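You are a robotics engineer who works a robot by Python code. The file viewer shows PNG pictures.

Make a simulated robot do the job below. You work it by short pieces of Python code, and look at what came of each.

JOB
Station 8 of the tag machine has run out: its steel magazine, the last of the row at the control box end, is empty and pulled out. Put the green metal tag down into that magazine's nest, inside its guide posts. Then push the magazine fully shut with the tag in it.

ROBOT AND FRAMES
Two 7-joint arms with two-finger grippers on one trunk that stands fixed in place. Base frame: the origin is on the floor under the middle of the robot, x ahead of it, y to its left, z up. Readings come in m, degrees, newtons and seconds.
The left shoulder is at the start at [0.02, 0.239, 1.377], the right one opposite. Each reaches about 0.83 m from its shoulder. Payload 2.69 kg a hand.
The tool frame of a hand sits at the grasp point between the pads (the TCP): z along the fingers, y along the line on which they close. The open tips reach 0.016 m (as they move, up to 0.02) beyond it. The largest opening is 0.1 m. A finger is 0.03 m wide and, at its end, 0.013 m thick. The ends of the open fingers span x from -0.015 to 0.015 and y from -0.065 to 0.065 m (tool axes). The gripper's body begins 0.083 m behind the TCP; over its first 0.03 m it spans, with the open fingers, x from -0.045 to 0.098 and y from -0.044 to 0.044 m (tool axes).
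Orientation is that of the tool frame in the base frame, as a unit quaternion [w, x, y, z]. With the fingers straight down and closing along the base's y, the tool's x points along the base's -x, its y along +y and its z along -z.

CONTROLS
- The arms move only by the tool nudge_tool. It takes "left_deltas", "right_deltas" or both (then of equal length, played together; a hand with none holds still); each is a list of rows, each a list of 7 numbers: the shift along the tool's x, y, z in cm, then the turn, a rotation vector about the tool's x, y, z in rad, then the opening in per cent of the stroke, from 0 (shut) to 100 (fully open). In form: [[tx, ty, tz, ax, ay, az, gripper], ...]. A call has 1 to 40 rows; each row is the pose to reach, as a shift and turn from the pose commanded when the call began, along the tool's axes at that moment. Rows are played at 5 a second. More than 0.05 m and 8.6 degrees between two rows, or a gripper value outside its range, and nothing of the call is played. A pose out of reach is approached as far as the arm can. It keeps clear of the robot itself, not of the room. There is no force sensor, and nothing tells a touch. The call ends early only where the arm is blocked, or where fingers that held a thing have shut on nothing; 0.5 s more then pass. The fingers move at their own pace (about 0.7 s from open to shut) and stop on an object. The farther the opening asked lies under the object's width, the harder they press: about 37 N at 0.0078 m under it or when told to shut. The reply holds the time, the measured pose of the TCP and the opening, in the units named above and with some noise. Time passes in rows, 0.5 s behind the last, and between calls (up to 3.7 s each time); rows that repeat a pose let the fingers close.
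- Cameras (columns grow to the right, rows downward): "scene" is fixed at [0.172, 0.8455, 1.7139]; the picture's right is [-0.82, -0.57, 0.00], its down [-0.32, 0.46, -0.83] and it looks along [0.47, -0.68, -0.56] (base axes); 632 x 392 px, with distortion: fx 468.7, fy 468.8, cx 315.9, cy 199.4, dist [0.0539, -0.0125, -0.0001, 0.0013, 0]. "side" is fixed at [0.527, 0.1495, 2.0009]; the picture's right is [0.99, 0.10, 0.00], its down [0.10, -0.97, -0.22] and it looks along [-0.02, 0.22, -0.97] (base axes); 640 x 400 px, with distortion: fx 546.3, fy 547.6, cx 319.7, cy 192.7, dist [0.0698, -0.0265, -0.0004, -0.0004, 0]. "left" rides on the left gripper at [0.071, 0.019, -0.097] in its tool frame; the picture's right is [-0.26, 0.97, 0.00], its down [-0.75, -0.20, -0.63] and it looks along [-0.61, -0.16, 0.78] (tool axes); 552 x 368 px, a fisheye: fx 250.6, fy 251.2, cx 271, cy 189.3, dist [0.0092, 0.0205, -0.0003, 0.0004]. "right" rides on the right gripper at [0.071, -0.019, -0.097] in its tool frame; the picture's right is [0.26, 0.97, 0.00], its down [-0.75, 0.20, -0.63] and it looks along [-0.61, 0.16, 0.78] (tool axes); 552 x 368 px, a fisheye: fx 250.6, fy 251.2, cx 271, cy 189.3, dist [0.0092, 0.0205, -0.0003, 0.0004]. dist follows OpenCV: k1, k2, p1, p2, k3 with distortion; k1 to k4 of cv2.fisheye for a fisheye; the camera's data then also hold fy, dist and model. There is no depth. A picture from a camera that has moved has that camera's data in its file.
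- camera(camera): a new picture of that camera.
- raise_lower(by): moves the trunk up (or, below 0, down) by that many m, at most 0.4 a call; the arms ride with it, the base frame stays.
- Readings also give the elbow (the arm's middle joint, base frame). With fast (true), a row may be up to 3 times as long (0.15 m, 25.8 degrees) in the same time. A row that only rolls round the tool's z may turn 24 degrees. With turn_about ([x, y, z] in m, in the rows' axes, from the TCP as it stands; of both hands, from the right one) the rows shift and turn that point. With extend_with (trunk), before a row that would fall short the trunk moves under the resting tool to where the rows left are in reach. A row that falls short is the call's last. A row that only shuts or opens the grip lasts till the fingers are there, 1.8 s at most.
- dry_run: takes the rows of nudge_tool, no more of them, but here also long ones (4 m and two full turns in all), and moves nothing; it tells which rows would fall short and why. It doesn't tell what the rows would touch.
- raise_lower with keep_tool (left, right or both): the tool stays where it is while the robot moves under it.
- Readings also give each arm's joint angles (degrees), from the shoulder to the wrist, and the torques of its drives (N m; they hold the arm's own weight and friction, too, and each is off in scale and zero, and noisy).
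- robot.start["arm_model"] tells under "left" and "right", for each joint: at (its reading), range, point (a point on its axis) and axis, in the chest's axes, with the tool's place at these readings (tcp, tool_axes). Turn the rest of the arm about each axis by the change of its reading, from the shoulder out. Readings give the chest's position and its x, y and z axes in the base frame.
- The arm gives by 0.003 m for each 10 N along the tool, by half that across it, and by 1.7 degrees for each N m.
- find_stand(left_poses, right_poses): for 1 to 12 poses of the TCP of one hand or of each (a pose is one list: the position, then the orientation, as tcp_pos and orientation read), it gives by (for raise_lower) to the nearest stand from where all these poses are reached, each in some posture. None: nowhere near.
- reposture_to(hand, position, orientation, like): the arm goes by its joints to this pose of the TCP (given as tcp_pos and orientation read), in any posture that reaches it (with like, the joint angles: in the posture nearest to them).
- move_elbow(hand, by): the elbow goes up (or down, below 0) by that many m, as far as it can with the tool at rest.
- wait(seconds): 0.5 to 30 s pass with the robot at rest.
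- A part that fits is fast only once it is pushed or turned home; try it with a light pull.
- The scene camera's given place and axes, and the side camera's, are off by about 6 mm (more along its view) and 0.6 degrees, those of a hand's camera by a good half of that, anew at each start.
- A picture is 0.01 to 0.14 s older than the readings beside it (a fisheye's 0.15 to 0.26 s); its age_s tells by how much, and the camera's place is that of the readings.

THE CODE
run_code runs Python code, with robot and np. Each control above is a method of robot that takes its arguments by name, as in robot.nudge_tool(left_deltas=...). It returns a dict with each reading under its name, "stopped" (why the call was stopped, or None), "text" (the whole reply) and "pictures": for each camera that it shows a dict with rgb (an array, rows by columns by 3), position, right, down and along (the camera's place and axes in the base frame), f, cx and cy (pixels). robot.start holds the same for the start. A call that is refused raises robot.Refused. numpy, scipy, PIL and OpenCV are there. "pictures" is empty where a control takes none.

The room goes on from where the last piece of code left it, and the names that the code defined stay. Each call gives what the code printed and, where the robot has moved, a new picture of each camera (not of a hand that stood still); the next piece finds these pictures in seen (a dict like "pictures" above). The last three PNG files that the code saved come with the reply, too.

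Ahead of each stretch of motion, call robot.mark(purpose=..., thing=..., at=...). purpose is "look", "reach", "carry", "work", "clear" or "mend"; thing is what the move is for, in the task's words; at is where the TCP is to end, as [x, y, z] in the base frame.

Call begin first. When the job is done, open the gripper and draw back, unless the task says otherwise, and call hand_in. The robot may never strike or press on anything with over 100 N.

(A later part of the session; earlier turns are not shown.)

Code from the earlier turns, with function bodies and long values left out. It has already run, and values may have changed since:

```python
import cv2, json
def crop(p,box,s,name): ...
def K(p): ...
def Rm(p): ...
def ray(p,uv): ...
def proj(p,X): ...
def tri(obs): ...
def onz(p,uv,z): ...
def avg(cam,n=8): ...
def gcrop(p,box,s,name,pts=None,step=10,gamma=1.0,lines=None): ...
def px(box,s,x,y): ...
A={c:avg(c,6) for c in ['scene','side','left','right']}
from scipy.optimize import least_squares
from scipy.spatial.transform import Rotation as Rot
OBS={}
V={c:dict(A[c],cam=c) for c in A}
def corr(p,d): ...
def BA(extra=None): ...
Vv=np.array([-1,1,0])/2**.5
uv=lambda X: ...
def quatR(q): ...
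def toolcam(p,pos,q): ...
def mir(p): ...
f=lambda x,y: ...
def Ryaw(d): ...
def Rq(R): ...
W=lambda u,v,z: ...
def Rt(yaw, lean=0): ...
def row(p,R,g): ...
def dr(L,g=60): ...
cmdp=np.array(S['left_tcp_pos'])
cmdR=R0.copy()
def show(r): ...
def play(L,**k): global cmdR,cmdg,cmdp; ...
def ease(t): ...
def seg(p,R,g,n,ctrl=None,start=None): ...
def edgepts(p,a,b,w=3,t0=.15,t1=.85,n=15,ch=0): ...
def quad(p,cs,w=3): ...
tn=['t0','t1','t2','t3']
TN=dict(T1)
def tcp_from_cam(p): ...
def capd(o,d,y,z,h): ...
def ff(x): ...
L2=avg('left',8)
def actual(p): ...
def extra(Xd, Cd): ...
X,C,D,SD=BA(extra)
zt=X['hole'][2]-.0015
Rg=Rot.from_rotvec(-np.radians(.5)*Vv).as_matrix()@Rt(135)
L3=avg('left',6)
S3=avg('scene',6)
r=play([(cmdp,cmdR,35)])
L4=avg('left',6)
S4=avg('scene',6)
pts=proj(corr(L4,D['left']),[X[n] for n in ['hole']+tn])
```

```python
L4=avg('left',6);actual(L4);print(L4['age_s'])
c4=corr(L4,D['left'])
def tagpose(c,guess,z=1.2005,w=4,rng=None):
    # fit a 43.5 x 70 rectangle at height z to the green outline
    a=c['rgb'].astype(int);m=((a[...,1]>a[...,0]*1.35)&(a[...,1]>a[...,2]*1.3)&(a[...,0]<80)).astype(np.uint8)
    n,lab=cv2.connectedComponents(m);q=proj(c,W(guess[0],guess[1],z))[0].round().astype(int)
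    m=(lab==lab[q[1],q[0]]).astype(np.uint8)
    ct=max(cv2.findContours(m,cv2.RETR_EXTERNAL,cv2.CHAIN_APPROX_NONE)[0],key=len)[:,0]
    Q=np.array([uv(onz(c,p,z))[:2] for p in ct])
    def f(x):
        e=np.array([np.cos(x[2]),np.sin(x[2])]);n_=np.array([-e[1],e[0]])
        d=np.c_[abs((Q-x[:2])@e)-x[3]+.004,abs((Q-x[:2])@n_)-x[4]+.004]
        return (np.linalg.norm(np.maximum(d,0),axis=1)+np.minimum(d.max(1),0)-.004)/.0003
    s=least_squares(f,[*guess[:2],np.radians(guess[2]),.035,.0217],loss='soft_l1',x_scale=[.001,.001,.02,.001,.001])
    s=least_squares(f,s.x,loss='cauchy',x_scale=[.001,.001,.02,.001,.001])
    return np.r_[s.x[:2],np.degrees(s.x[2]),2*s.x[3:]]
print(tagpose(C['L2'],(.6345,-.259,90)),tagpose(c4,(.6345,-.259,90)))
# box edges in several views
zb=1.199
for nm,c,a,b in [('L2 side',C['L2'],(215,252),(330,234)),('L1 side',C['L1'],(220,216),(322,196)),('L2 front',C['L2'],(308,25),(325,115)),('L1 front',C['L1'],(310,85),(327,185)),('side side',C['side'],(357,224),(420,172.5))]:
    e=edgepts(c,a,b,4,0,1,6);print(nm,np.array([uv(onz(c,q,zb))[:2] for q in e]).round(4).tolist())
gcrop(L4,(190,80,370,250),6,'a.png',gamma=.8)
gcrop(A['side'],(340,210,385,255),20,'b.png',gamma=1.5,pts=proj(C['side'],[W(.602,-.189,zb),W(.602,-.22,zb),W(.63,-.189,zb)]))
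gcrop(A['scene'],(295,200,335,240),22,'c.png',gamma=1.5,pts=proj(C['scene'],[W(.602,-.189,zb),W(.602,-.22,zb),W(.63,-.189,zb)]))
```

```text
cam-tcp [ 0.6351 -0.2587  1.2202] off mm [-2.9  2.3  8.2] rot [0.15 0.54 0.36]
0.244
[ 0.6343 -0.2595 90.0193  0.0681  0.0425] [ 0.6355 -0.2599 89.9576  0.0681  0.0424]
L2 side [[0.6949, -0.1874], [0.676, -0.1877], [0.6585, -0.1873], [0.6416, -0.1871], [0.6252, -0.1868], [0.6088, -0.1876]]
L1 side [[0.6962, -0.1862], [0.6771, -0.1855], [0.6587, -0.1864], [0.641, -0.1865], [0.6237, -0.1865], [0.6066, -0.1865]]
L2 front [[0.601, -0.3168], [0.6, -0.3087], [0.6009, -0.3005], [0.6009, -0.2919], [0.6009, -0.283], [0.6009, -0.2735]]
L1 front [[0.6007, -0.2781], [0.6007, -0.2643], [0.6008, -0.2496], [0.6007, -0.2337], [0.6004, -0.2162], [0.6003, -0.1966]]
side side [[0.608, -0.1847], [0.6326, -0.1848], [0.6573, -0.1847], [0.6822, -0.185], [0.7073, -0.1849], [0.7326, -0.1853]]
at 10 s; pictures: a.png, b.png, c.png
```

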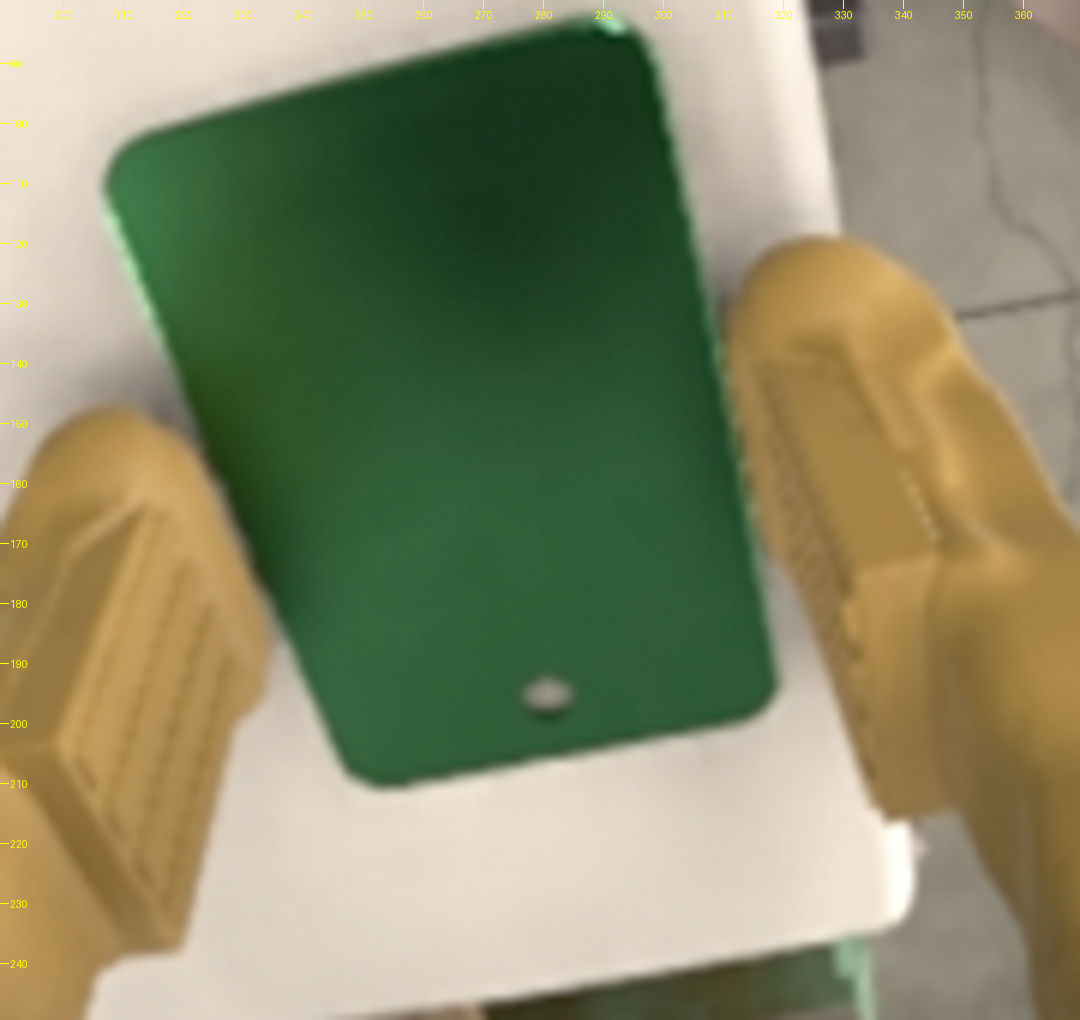

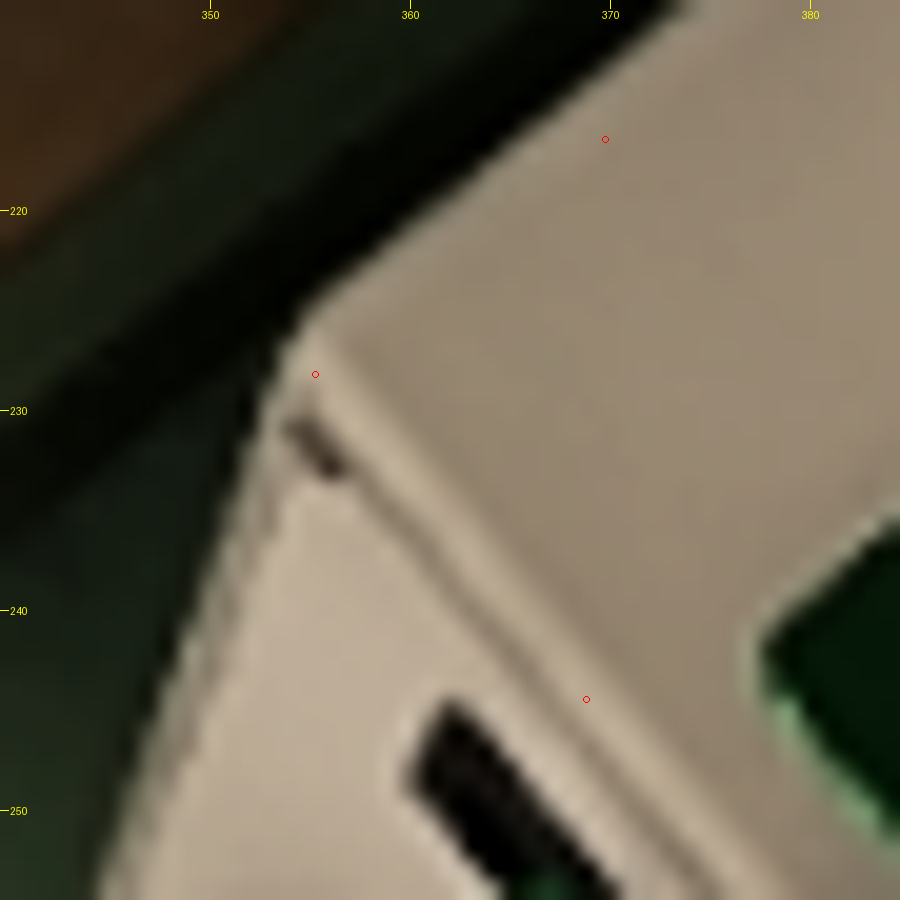

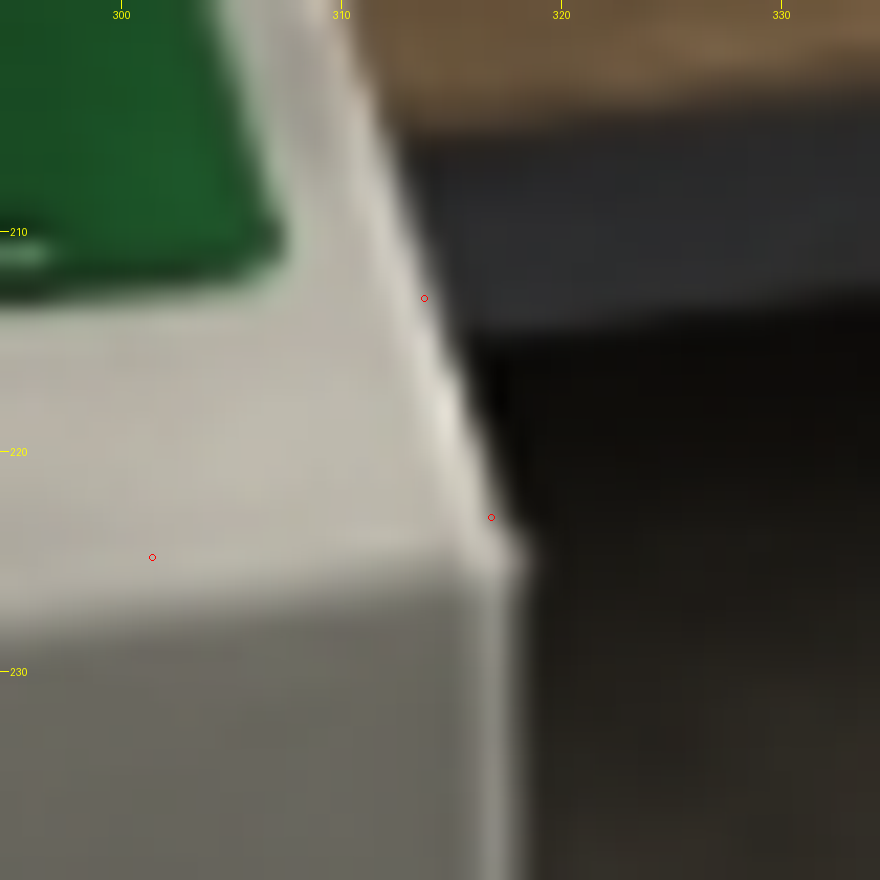

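```python
def ease(t): return 3*t*t-2*t**3
def Rg_(yaw): return Rot.from_rotvec(-np.radians(.4)*Vv).as_matrix()@Rt(yaw)
p0=cmdp.copy();dd=W(-.0245,.0652,0)
print(robot.dry_run(left_deltas=[row(p0+dd,Rg_(180),35)])['text'])
robot.mark(purpose='work',thing='green metal tag: slide it over the corner of the control box so its edges can be gripped',at=list(W(.610,-.194,1.22)))
r=play(seg(p0+.65*dd+[0,0,.001],Rg_(135+45*.75),35,10))
L5=avg('left',6);S5=avg('scene',6);actual(L5)
print(tagpose(corr(L5,D['left']),(.619,-.217,124)),tagpose(corr(S5,D['scene']),(.619,-.217,124)))
gcrop(L5,(190,80,370,250),6,'a.png',gamma=.8)
gcrop(S5,(270,170,345,245),14,'b.png',gamma=.8)
```

```text
every row is in reach
t 12.1 stop None uvz [ 0.6198 -0.2203  1.2209] err mm [-2.2 -1.7  7.9] rot err(uvz) deg [-0.28  0.02 -0.23] w 0.0346
  q [121.0, -15.5, -37.3, 66.2, 42.8, -68.3, 141.2] tau [8.7, 2.07, -3.81, -0.04, -0.64, -0.38, 0.06] chest [0.023, -0.0009, 1.3753] [0.0169, -0.0006, 0.9999]
cam-tcp [ 0.6197 -0.2196  1.2219] off mm [-2.3 -1.   8.9] rot [-0.24 -0.04 -0.08]
[  0.6219  -0.2214 119.362    0.0687   0.0422] [  0.6192  -0.2168 119.7675   0.0592   0.0413]
at 12 s; pictures: scene, left, side, a.png, b.png
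```

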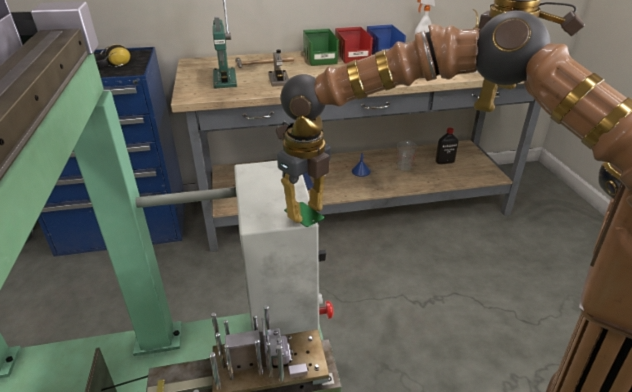

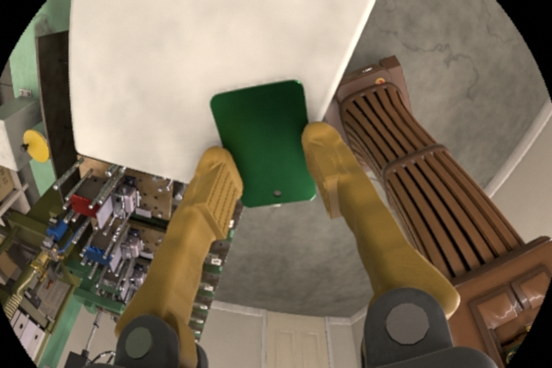

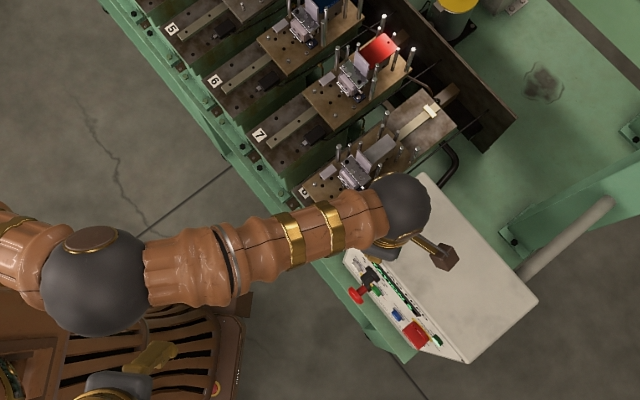

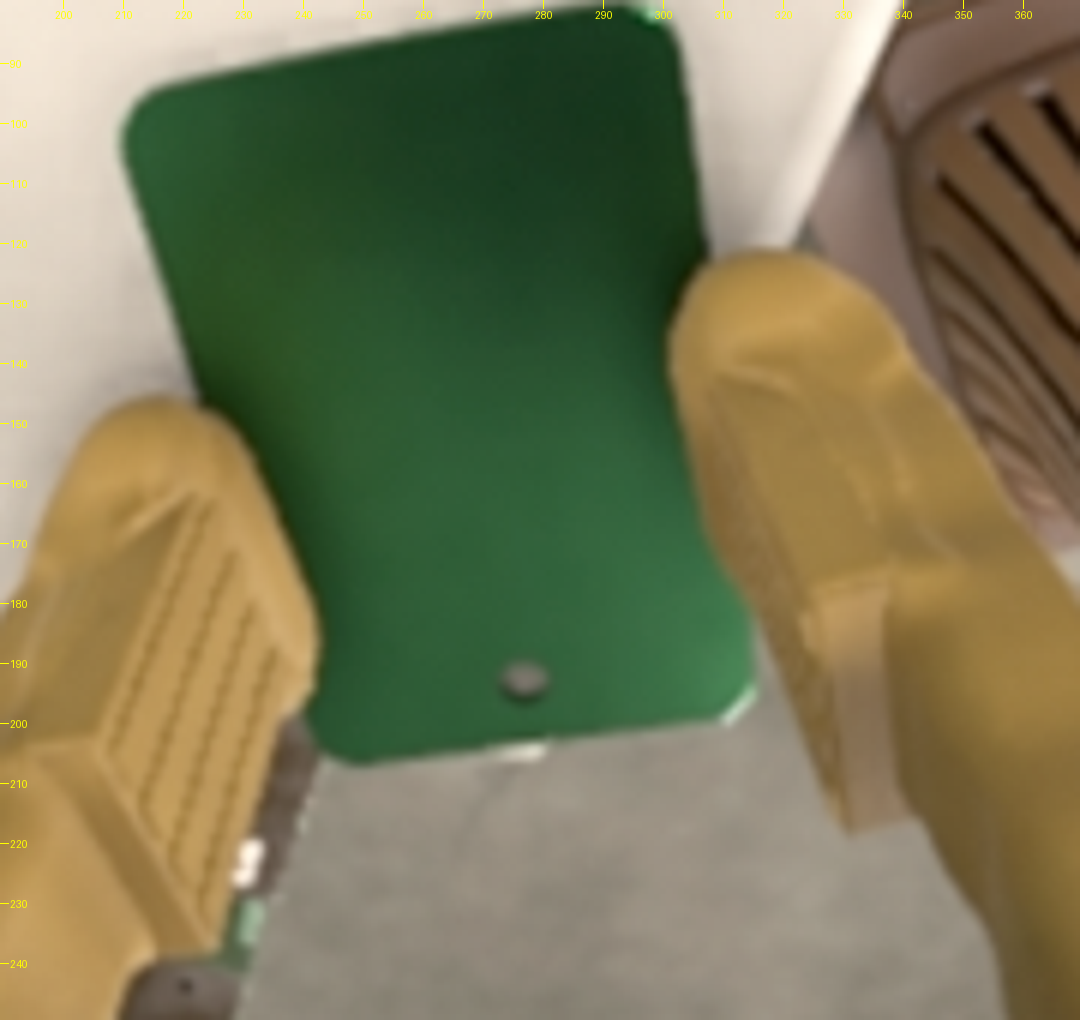

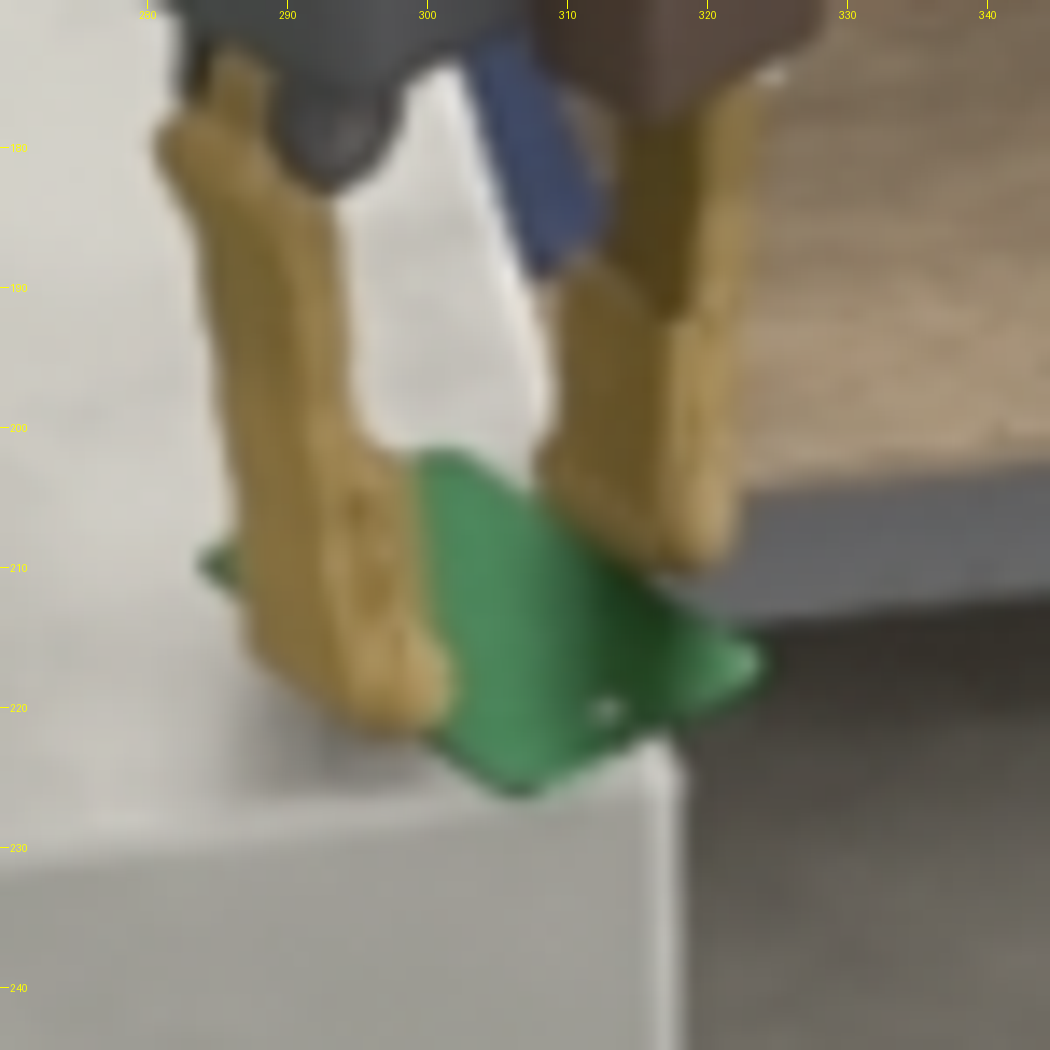

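```python
def boxedges(c,us=(.66,.70),vs=(-.26,-.30)):
    e=edgepts(c,*proj(c,[W(us[0],-.1865,zb),W(us[1],-.1865,zb)]),5,0,1,9);v_=np.median([uv(onz(c,q,zb))[1] for q in e])
    e=edgepts(c,*proj(c,[W(.6008,vs[0],zb),W(.6008,vs[1],zb)]),5,0,1,9);u_=np.median([uv(onz(c,q,zb))[0] for q in e])
    return np.array([u_,v_])
print(boxedges(corr(L5,D['left'])))
r=play(seg(cmdp+W(-.0108,.0262,0),Rg_(185),35,8))
L6=avg('left',6);S6=avg('scene',6);actual(L6)
c6=corr(L6,D['left'])
print(tagpose(c6,(.61,-.195,135)),boxedges(c6),tagpose(corr(S6,D['scene']),(.61,-.195,135)))
gcrop(L6,(170,40,370,230),5,'a.png',gamma=.8,lines=[proj(c6,[W(u_,-.1845,zb) for u_ in np.linspace(.7,.6005,9)]+[W(.6005,v_,zb) for v_ in np.linspace(-.1845,-.28,9)])])
gcrop(S6,(275,180,350,255),14,'b.png',gamma=.8)
```

```text
[ 0.6029 -0.186 ]
t 14.1 stop None uvz [ 0.6083 -0.1929  1.2206] err mm [-3.  -0.5  7.6] rot err(uvz) deg [-0.39 -0.02 -0.07] w 0.0346
  q [125.4, -16.0, -35.3, 75.5, 42.3, -64.0, 153.5] tau [7.84, 1.71, -3.15, 0.02, -0.61, -0.52, 0.07] chest [0.0231, -0.0009, 1.3753] [0.017, -0.0006, 0.9999]
cam-tcp [ 0.6092 -0.1926  1.222 ] off mm [-2.1 -0.2  9. ] rot [-0.35 -0.   -0.07]
[  0.6131  -0.1925 135.6985   0.0685   0.0384] [ 0.6012 -0.1845] [ 0.6073 -1.174  51.2485  2.1676  2.2071]
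at 14 s; pictures: scene, left, side, a.png, b.png
```

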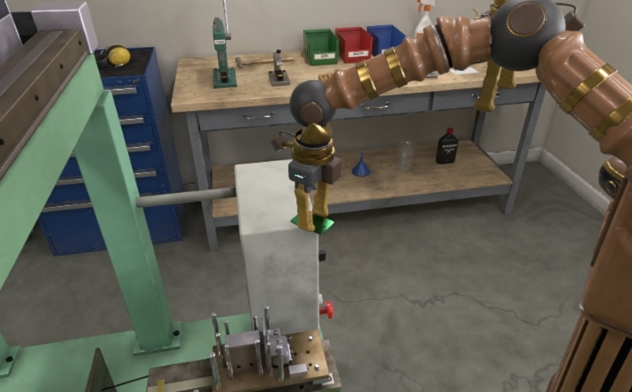

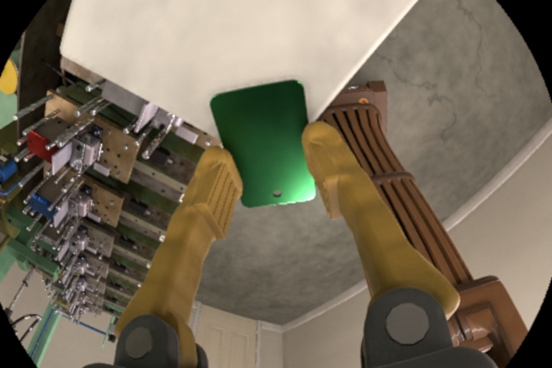

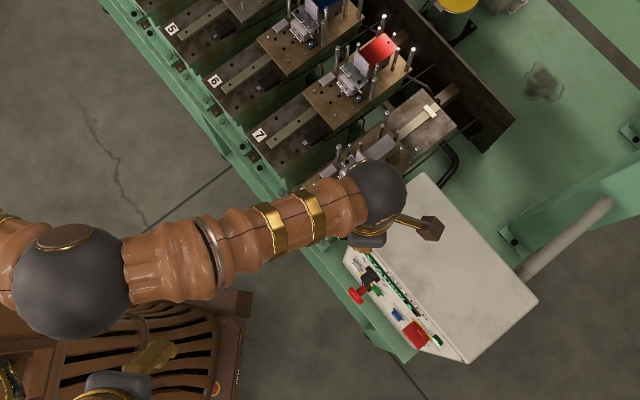

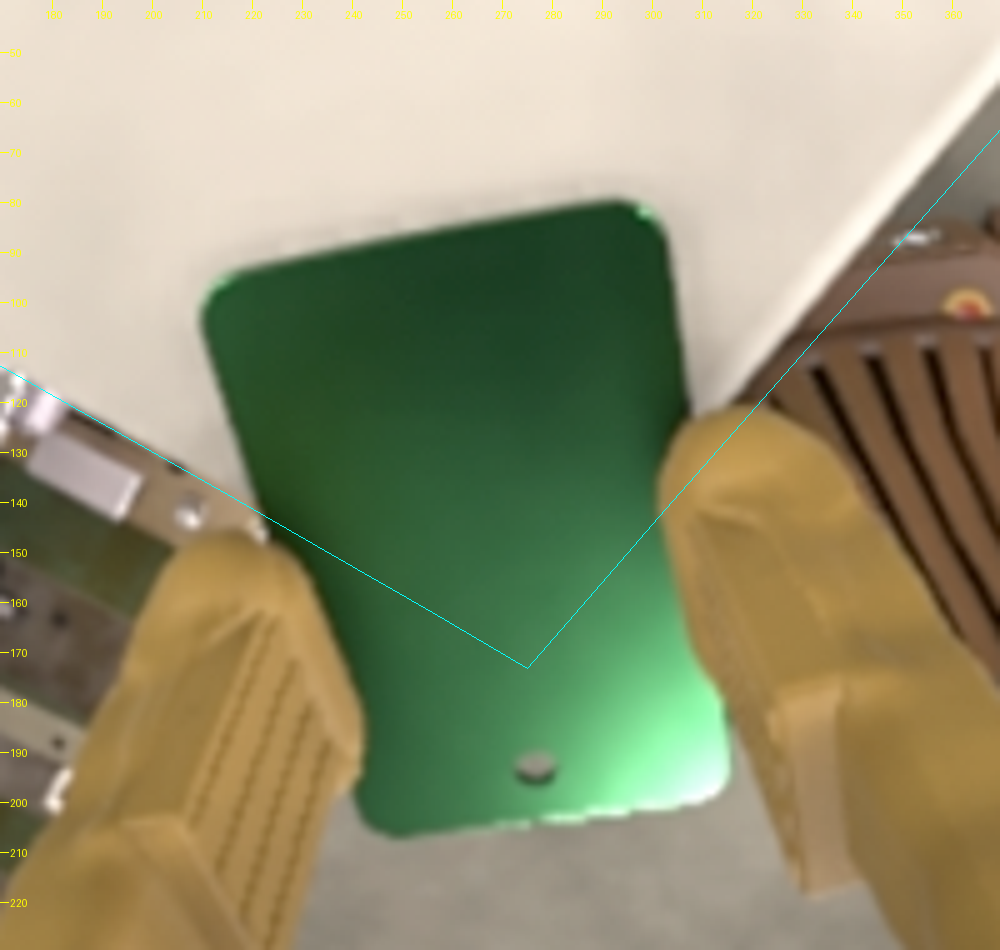

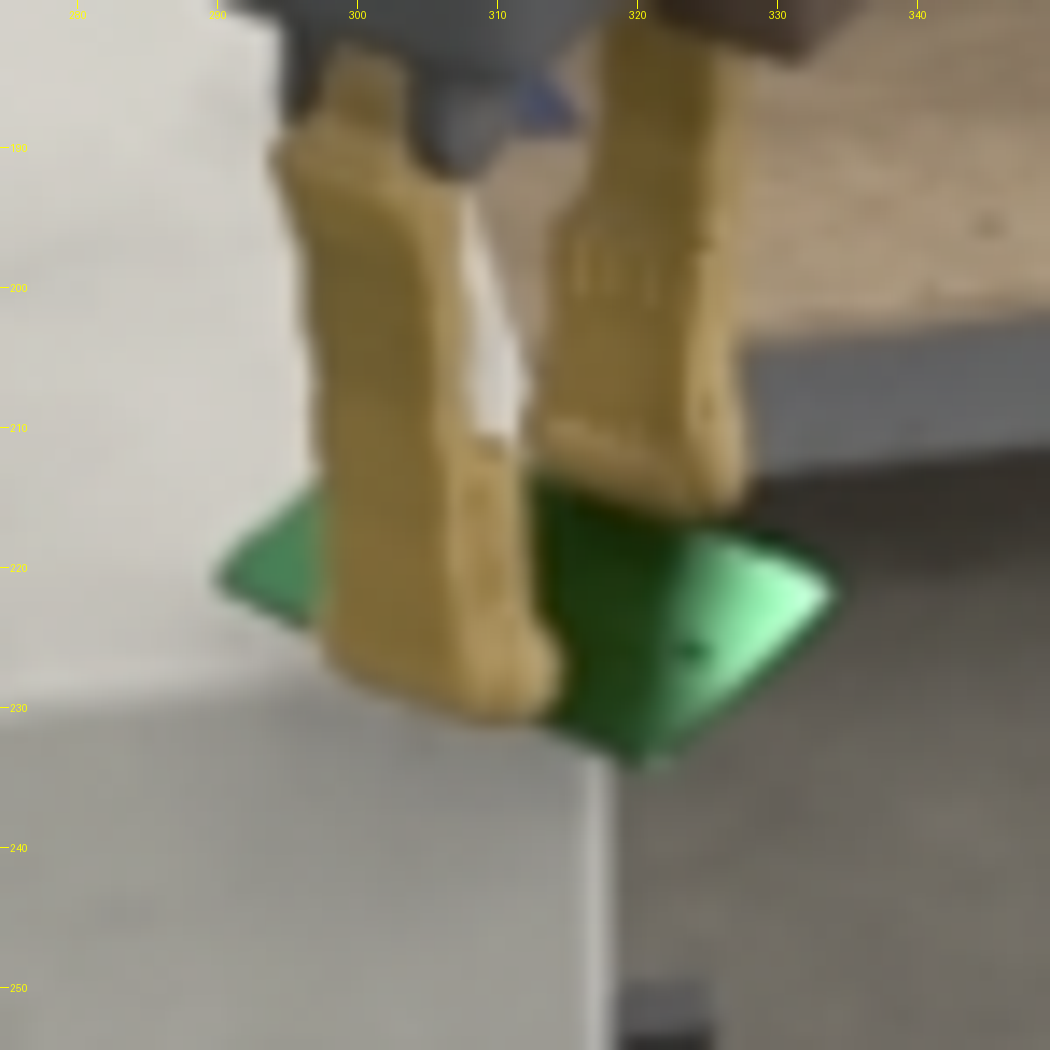

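```python
c6b=dict(c6,rgb=L5['rgb']);tp=tagpose(c6b,(.61,-.195,135));print(tp)
for q in [(1000,75),(870,228),(800,312),(730,397),(65,402),(150,450),(240,497)]: print(uv(onz(c6,px((170,40),5,*q),zb)))
for q in [(62,55),(75,5)]: print('back',uv(onz(c6,q,zb)))
print('hole',uv(onz(c6,px((170,40),5,536,768),1.2005)),uv(onz(C['scene'],px((275,180),14,692,650),1.2005)))
def rect(u_,v_,a,z,l=.035,w=.02175,n=6):
    e=np.array([np.cos(np.radians(a)),np.sin(np.radians(a))]);m=np.array([-e[1],e[0]]);c=np.array([u_,v_])
    cs=[c+e*l+m*w,c+e*l-m*w,c-e*l-m*w,c-e*l+m*w,c+e*l+m*w]
    return np.array([W(*(cs[i]+(cs[i+1]-cs[i])*t),z) for i in range(4) for t in np.linspace(0,1,n)])
gcrop(S6,(280,200,345,245),18,'b.png',gamma=.8,lines=[proj(C['scene'],rect(*tp[:3],1.2))])
gcrop(L6,(10,40,230,220),6,'a.png',gamma=.8,pts=proj(c6,[X[n] for n in X if n not in tn]))
```

```text
[  0.6117  -0.1938 135.5939   0.0687   0.0422]
[ 0.604  -0.2619  1.199 ]
[ 0.6037 -0.243   1.199 ]
[ 0.6035 -0.2325  1.199 ]
[ 0.6032 -0.2217  1.199 ]
[ 0.6569 -0.1846  1.199 ]
[ 0.647  -0.1846  1.199 ]
[ 0.6366 -0.185   1.199 ]
back [ 0.7348 -0.1839  1.199 ]
back [ 0.735  -0.2112  1.199 ]
hole [ 0.5923 -0.1747  1.2005] [ 0.5916 -0.1764  1.2005]
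at 14 s; pictures: b.png, a.png
```

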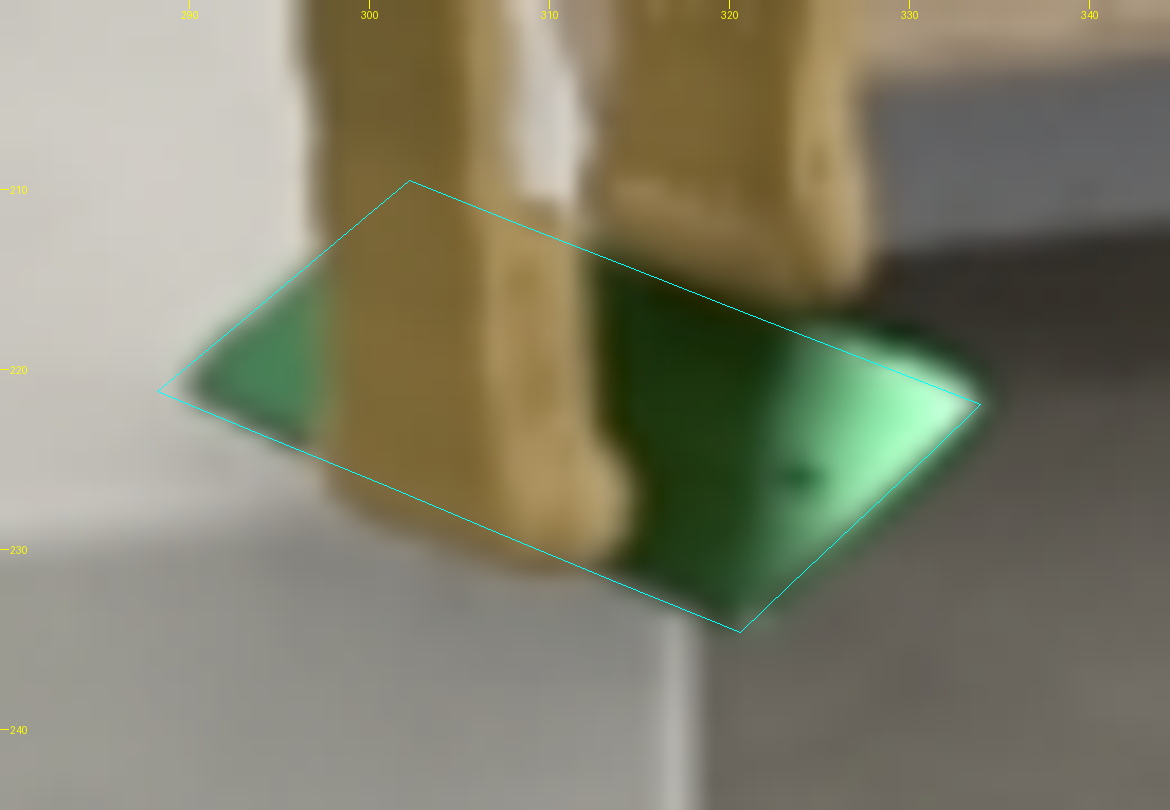

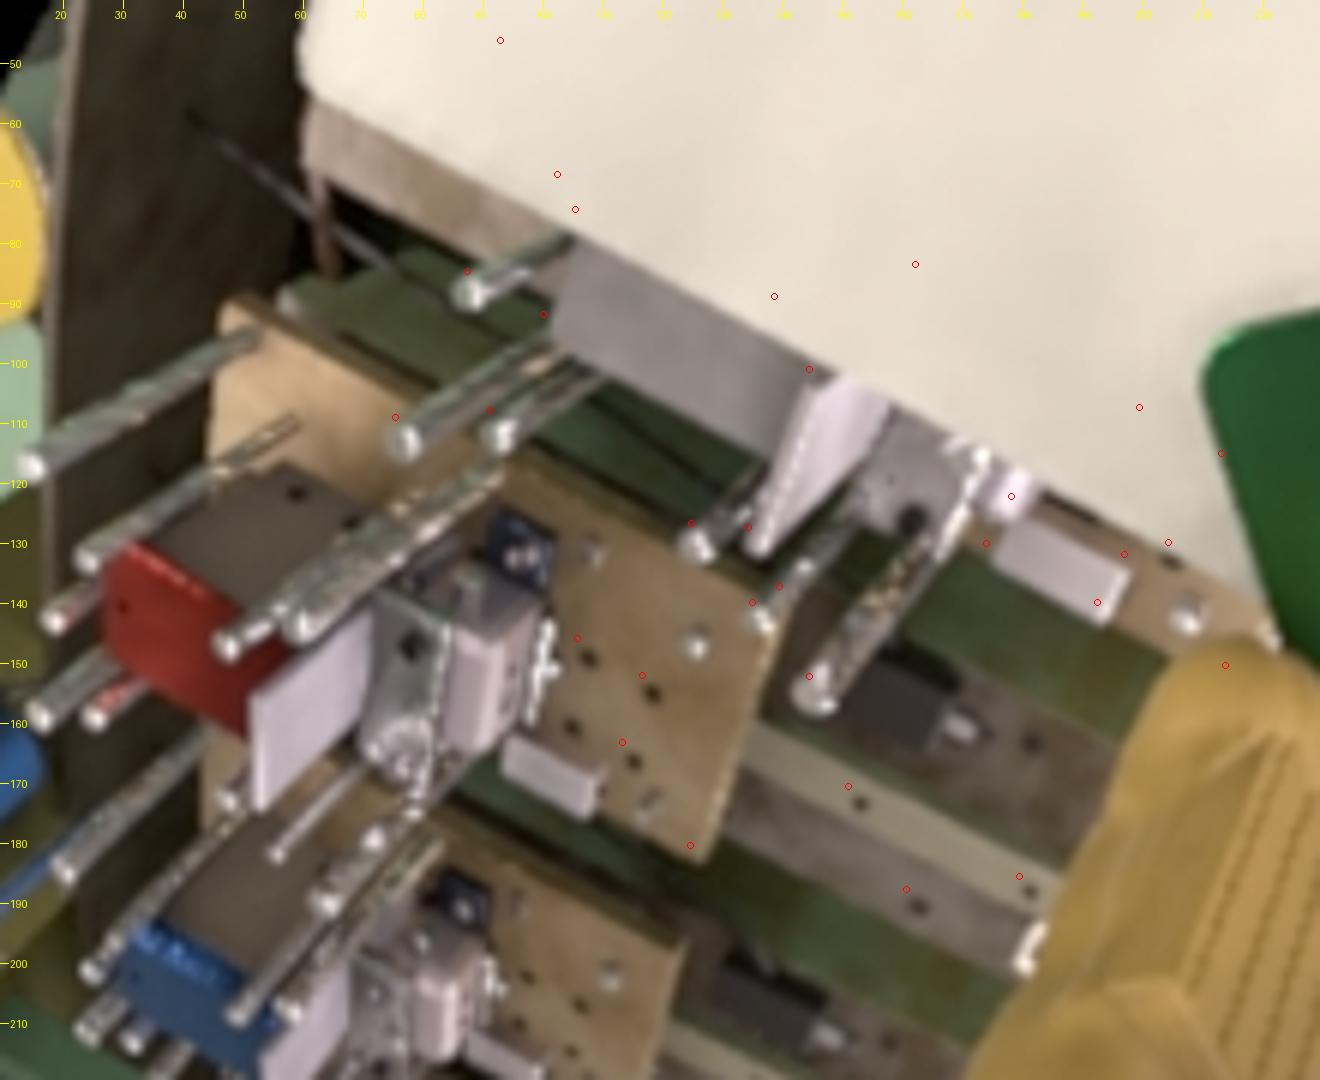

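```python
def pnp(c,obs,sp=.0015,sr=.01,ex=None):
    Q=np.array([X[n] for n in obs]);q=np.array(list(obs.values()))
    def f(d):
        cc=corr(c,d);r_=[((proj(cc,Q)-q)/.5).ravel(),d/np.array([sp]*3+[sr]*3)]
        if ex:r_.append(ex(cc))
        return np.concatenate(r_)
    s=least_squares(f,np.zeros(6),loss='soft_l1',x_scale=.005);cc=corr(c,s.x)
    print('pnp',s.x,'res',{n:np.round(e,1).tolist() for n,e in zip(obs,proj(cc,Q)-q)});return cc
TC=corr(TN,D['left'])
def true_tcp(c):
    R=Rm(c).T@Rm(TC);p=c['position']-R@TC['position']
    print('true tcp',uv(p),'off',np.round(1000*uv(p-cmdp),1),'rot',np.round(np.degrees(uv(Rot.from_matrix(R@cmdR.T).as_rotvec())),2),'tips mid',uv(p+R@[0,0,.0135]));return p,R
o={n:px((10,40),6,*q) for n,q in {'pE':(471,293),'TL2':(405,440),'pL2':(500,433),'pL1':(699,545),'pL0':(762,621),'TL1':(816,695),'nFL':(550,336),'h2':(1173,560),'bNL':(1104,625),'bNR':(1131,575),'7h1':(652,692),'7h2':(633,761),'7h3':(589,657),'r7a':(861,803),'r7b':(1030,891),'r7c':(919,906)}.items()}
c6p=pnp(c6,o);p6,R6=true_tcp(c6p)
tp=tagpose(dict(c6p,rgb=L5['rgb']),(.61,-.195,135));print(tp)
for q in [(1000,75),(870,228),(800,312),(730,397),(65,402),(150,450),(240,497)]: print(uv(onz(c6p,px((170,40),5,*q),zb)))
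```

```text
pnp [ 0.0015 -0.001  -0.0004  0.0073 -0.0093  0.0048] res {'pE': [0.7, 0.2], 'TL2': [-0.1, -0.1], 'pL2': [-0.3, -0.2], 'pL1': [0.1, -0.1], 'pL0': [-0.4, 0.2], 'TL1': [0.3, 0.2], 'nFL': [0.1, 0.1], 'h2': [0.4, -0.1], 'bNL': [0.1, -0.8], 'bNR': [0.1, -0.5], '7h1': [0.0, 0.2], '7h2': [0.0, -0.0], '7h3': [-0.2, 0.0], 'r7a': [-0.3, 0.1], 'r7b': [-0.2, 0.3], 'r7c': [-0.3, -0.1]}
true tcp [ 0.6098 -0.1942  1.2213] off [-1.5 -1.8  8.3] rot [-0.55 -0.44 -0.62] tips mid [ 0.61   -0.1944  1.2078]
[  0.6127  -0.1959 135.0952   0.0679   0.042 ]
[ 0.6043 -0.2635  1.199 ]
[ 0.6042 -0.2447  1.199 ]
[ 0.6041 -0.2343  1.199 ]
[ 0.6039 -0.2236  1.199 ]
[ 0.6577 -0.187   1.199 ]
[ 0.6478 -0.1869  1.199 ]
[ 0.6375 -0.1873  1.199 ]
at 14 s; pictures: none, as the robot has not moved
```

```python
robot.mark(purpose='reach',thing='green metal tag (by its overhanging long edges)',at=list(W(.6075,-.1912,1.212)))
pA=cmdp+W(.0008,-.0018,0)
Rn=Rt(180.3)
L=[(pA+[0,0,.002],cmdR,35),(pA+[0,0,.006],cmdR,35),(pA+[0,0,.0085],cmdR,35)]
L+=seg(pA+W(0,.0005,.0085),Rn,54,3,start=L[-1])
r=play(L)
r=robot.wait(seconds=.5);show(r)
L7=avg('left',6);S7=avg('scene',6);actual(L7)
c7=corr(L7,D['left'])
gcrop(L7,(170,40,370,230),5,'a.png',gamma=.8)
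gcrop(S7,(280,200,345,245),18,'b.png',gamma=.8,lines=[proj(C['scene'],rect(.6107,-.1948,135.5,1.2))])
```

```text
t 16.5 stop None uvz [ 0.6094 -0.1922  1.2228] err mm [-2.7  1.5  1.3] rot err(uvz) deg [-0.08  0.08  0.04] w 0.0535
  q [125.5, -15.4, -34.6, 74.8, 40.9, -64.7, 149.8] tau [13.71, 0.57, -5.73, -2.75, -0.03, 0.05, -0.07] chest [0.024, 0.0001, 1.3759] [0.0174, 0.0001, 0.9998]
t 17.0 stop None uvz [ 0.6097 -0.1918  1.2218] err mm [-2.4  2.   0.3] rot err(uvz) deg [-0.08  0.08  0.04] w 0.0535
  q [125.6, -15.3, -34.6, 74.8, 40.9, -64.7, 149.7] tau [14.08, 0.54, -5.35, -2.65, 0.07, 0.06, -0.03] chest [0.024, 0.0001, 1.3759] [0.0173, 0.0, 0.9998]
cam-tcp [ 0.61   -0.1906  1.2229] off mm [-2.1  3.1  1.4] rot [ 0.02  0.25 -0.  ]
at 17 s; pictures: scene, left, side, a.png, b.png
```

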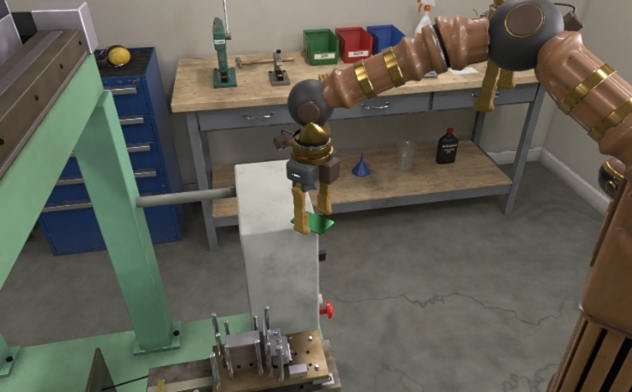

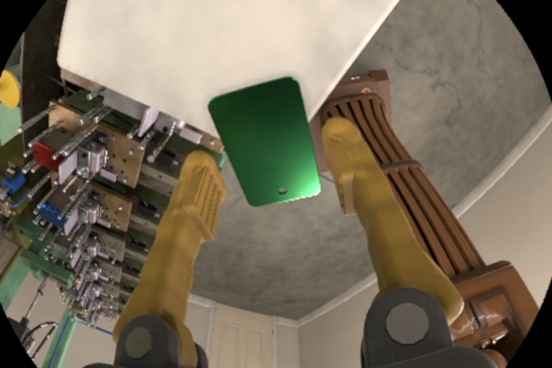

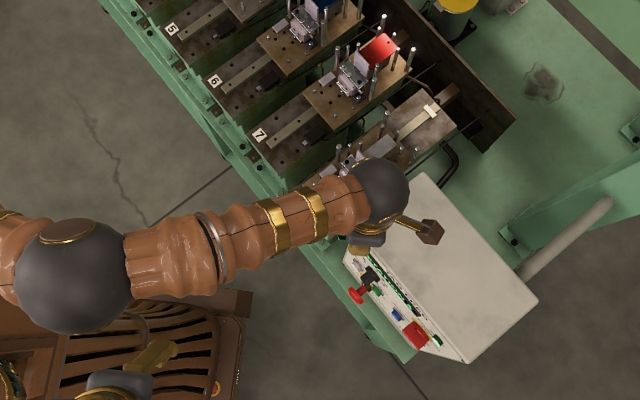

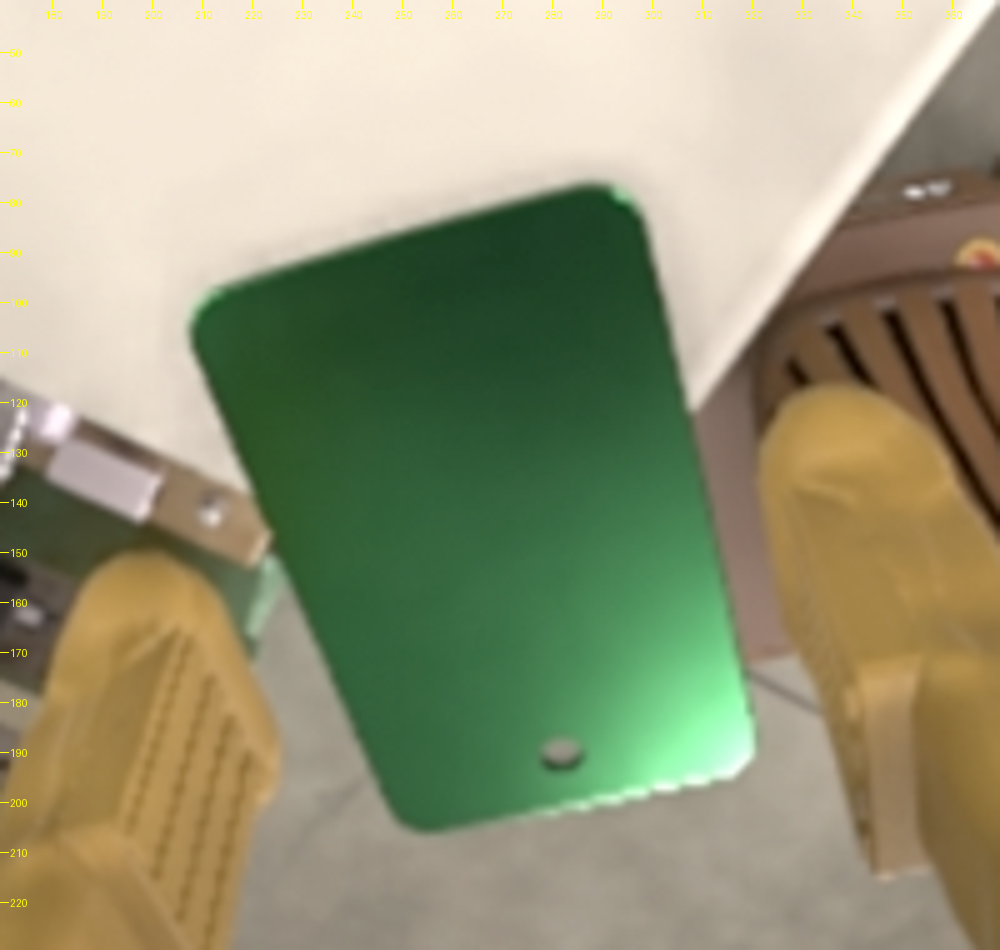

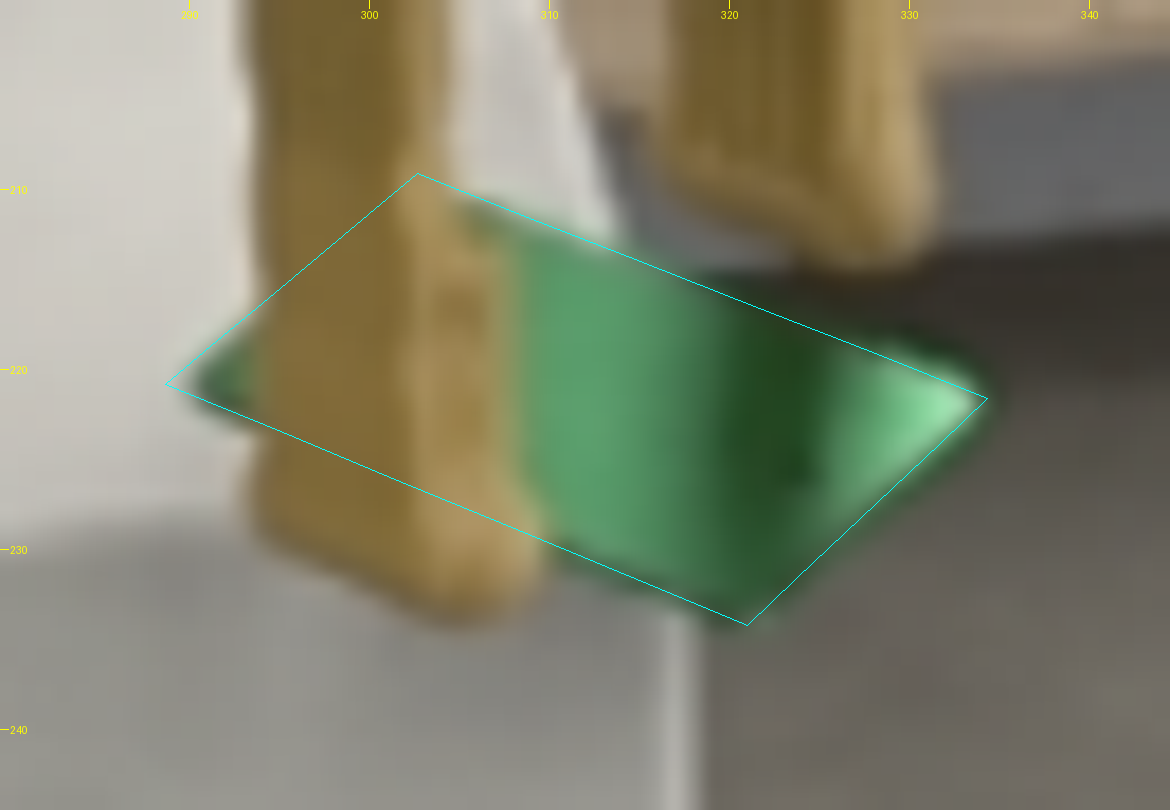

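```python
def tag_in_tool(img,cs,w=3,free=False,spans=None,z0=.022):
    # cs: corners far-left, far-right, near-right, near-left in the picture
    c=dict(TC,rgb=img);E=[]
    for i in range(4):
        t0,t1=spans[i] if spans else (.15,.85)
        E.append(np.array([ray(c,q) for q in edgepts(c,cs[i],cs[(i+1)%4],w,t0,t1)]))
    def f(x):
        R=Rot.from_rotvec(x[3:]).as_matrix();res=[]
        for i,(ax,val) in enumerate([(0,-.035),(1,.02175),(0,.035),(1,-.02175)]):
            o=R.T@(c['position']-x[:3]);d=E[i]@R;Q=o-d*(o[2]/d[:,2:3]);res+=list((Q[:,ax]-val)/.0002)
        return np.r_[res,x[3:5]/(.1 if free else .003)]
    s=least_squares(f,[0,0,z0,0,0,0],loss='soft_l1',x_scale=[.001]*3+[.02]*3)
    print('tag in tool mm',np.round(s.x[:3]*1000,2),'deg',np.round(np.degrees(s.x[3:]),2),'med res',np.median(abs(s.fun)));return s.x
tag_in_tool(L2['rgb'],[(248,210.5),(318,196),(293,80.5),(203,105.5)])
x7=tag_in_tool(L7['rgb'],[px((170,40),5,*q) for q in [(402,838),(762,772),(635,168),(180,300)]],spans=[(.1,.4),(.3,.9),(.15,.85),(.1,.9)])
for q in [(985,12),(850,205),(770,310),(700,402),(40,398),(150,448),(240,490)]: print(uv(onz(c7,px((170,40),5,*q),zb)))
a7,R7=tcp_from_cam(L7);print(uv(a7+R7@x7[:3]))
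```

```text
tag in tool mm [ 0.13 -1.96 22.47] deg [ 0.1   0.04 -0.07] med res 0.17774906447572297
tag in tool mm [ 2.94  0.25 21.9 ] deg [ 0.1   0.65 -0.43] med res 0.36017436542188846
[ 0.6035 -0.2628  1.199 ]
[ 0.6029 -0.2409  1.199 ]
[ 0.6031 -0.2282  1.199 ]
[ 0.6033 -0.2168  1.199 ]
[ 0.6605 -0.1853  1.199 ]
[ 0.6481 -0.1854  1.199 ]
[ 0.638  -0.1855  1.199 ]
[ 0.6118 -0.1928  1.201 ]
at 17 s; pictures: none, as the robot has not moved
```

```python
pG=cmdp+np.array([-.0017,-.0002,-.0107])
L=seg(pG,cmdR,54,4)+[(pG,cmdR,g) for g in (49,44,38)]
r=play(L)
L8=avg('left',6);S8=avg('scene',6);actual(L8)
gcrop(L8,(170,50,370,240),5,'a.png',gamma=.8)
gcrop(S8,(280,200,345,245),18,'b.png',gamma=.8,lines=[proj(C['scene'],rect(.6107,-.1948,135.5,1.2))])
```

```text
t 19.3 stop None uvz [ 0.6079 -0.1916  1.2116] err mm [-2.8  1.1  0.8] rot err(uvz) deg [-0.24  0.24 -0.07] w 0.0438
  q [124.9, -15.2, -34.1, 75.5, 41.3, -63.5, 149.2] tau [13.89, 0.99, -6.29, -2.93, -0.17, 0.23, 0.0] chest [0.0238, -0.0001, 1.3759] [0.0172, -0.0001, 0.9999]
cam-tcp [ 0.608  -0.1909  1.2118] off mm [-2.8  1.8  1. ] rot [-0.17  0.29 -0.1 ]
at 19 s; pictures: scene, left, side, a.png, b.png
```

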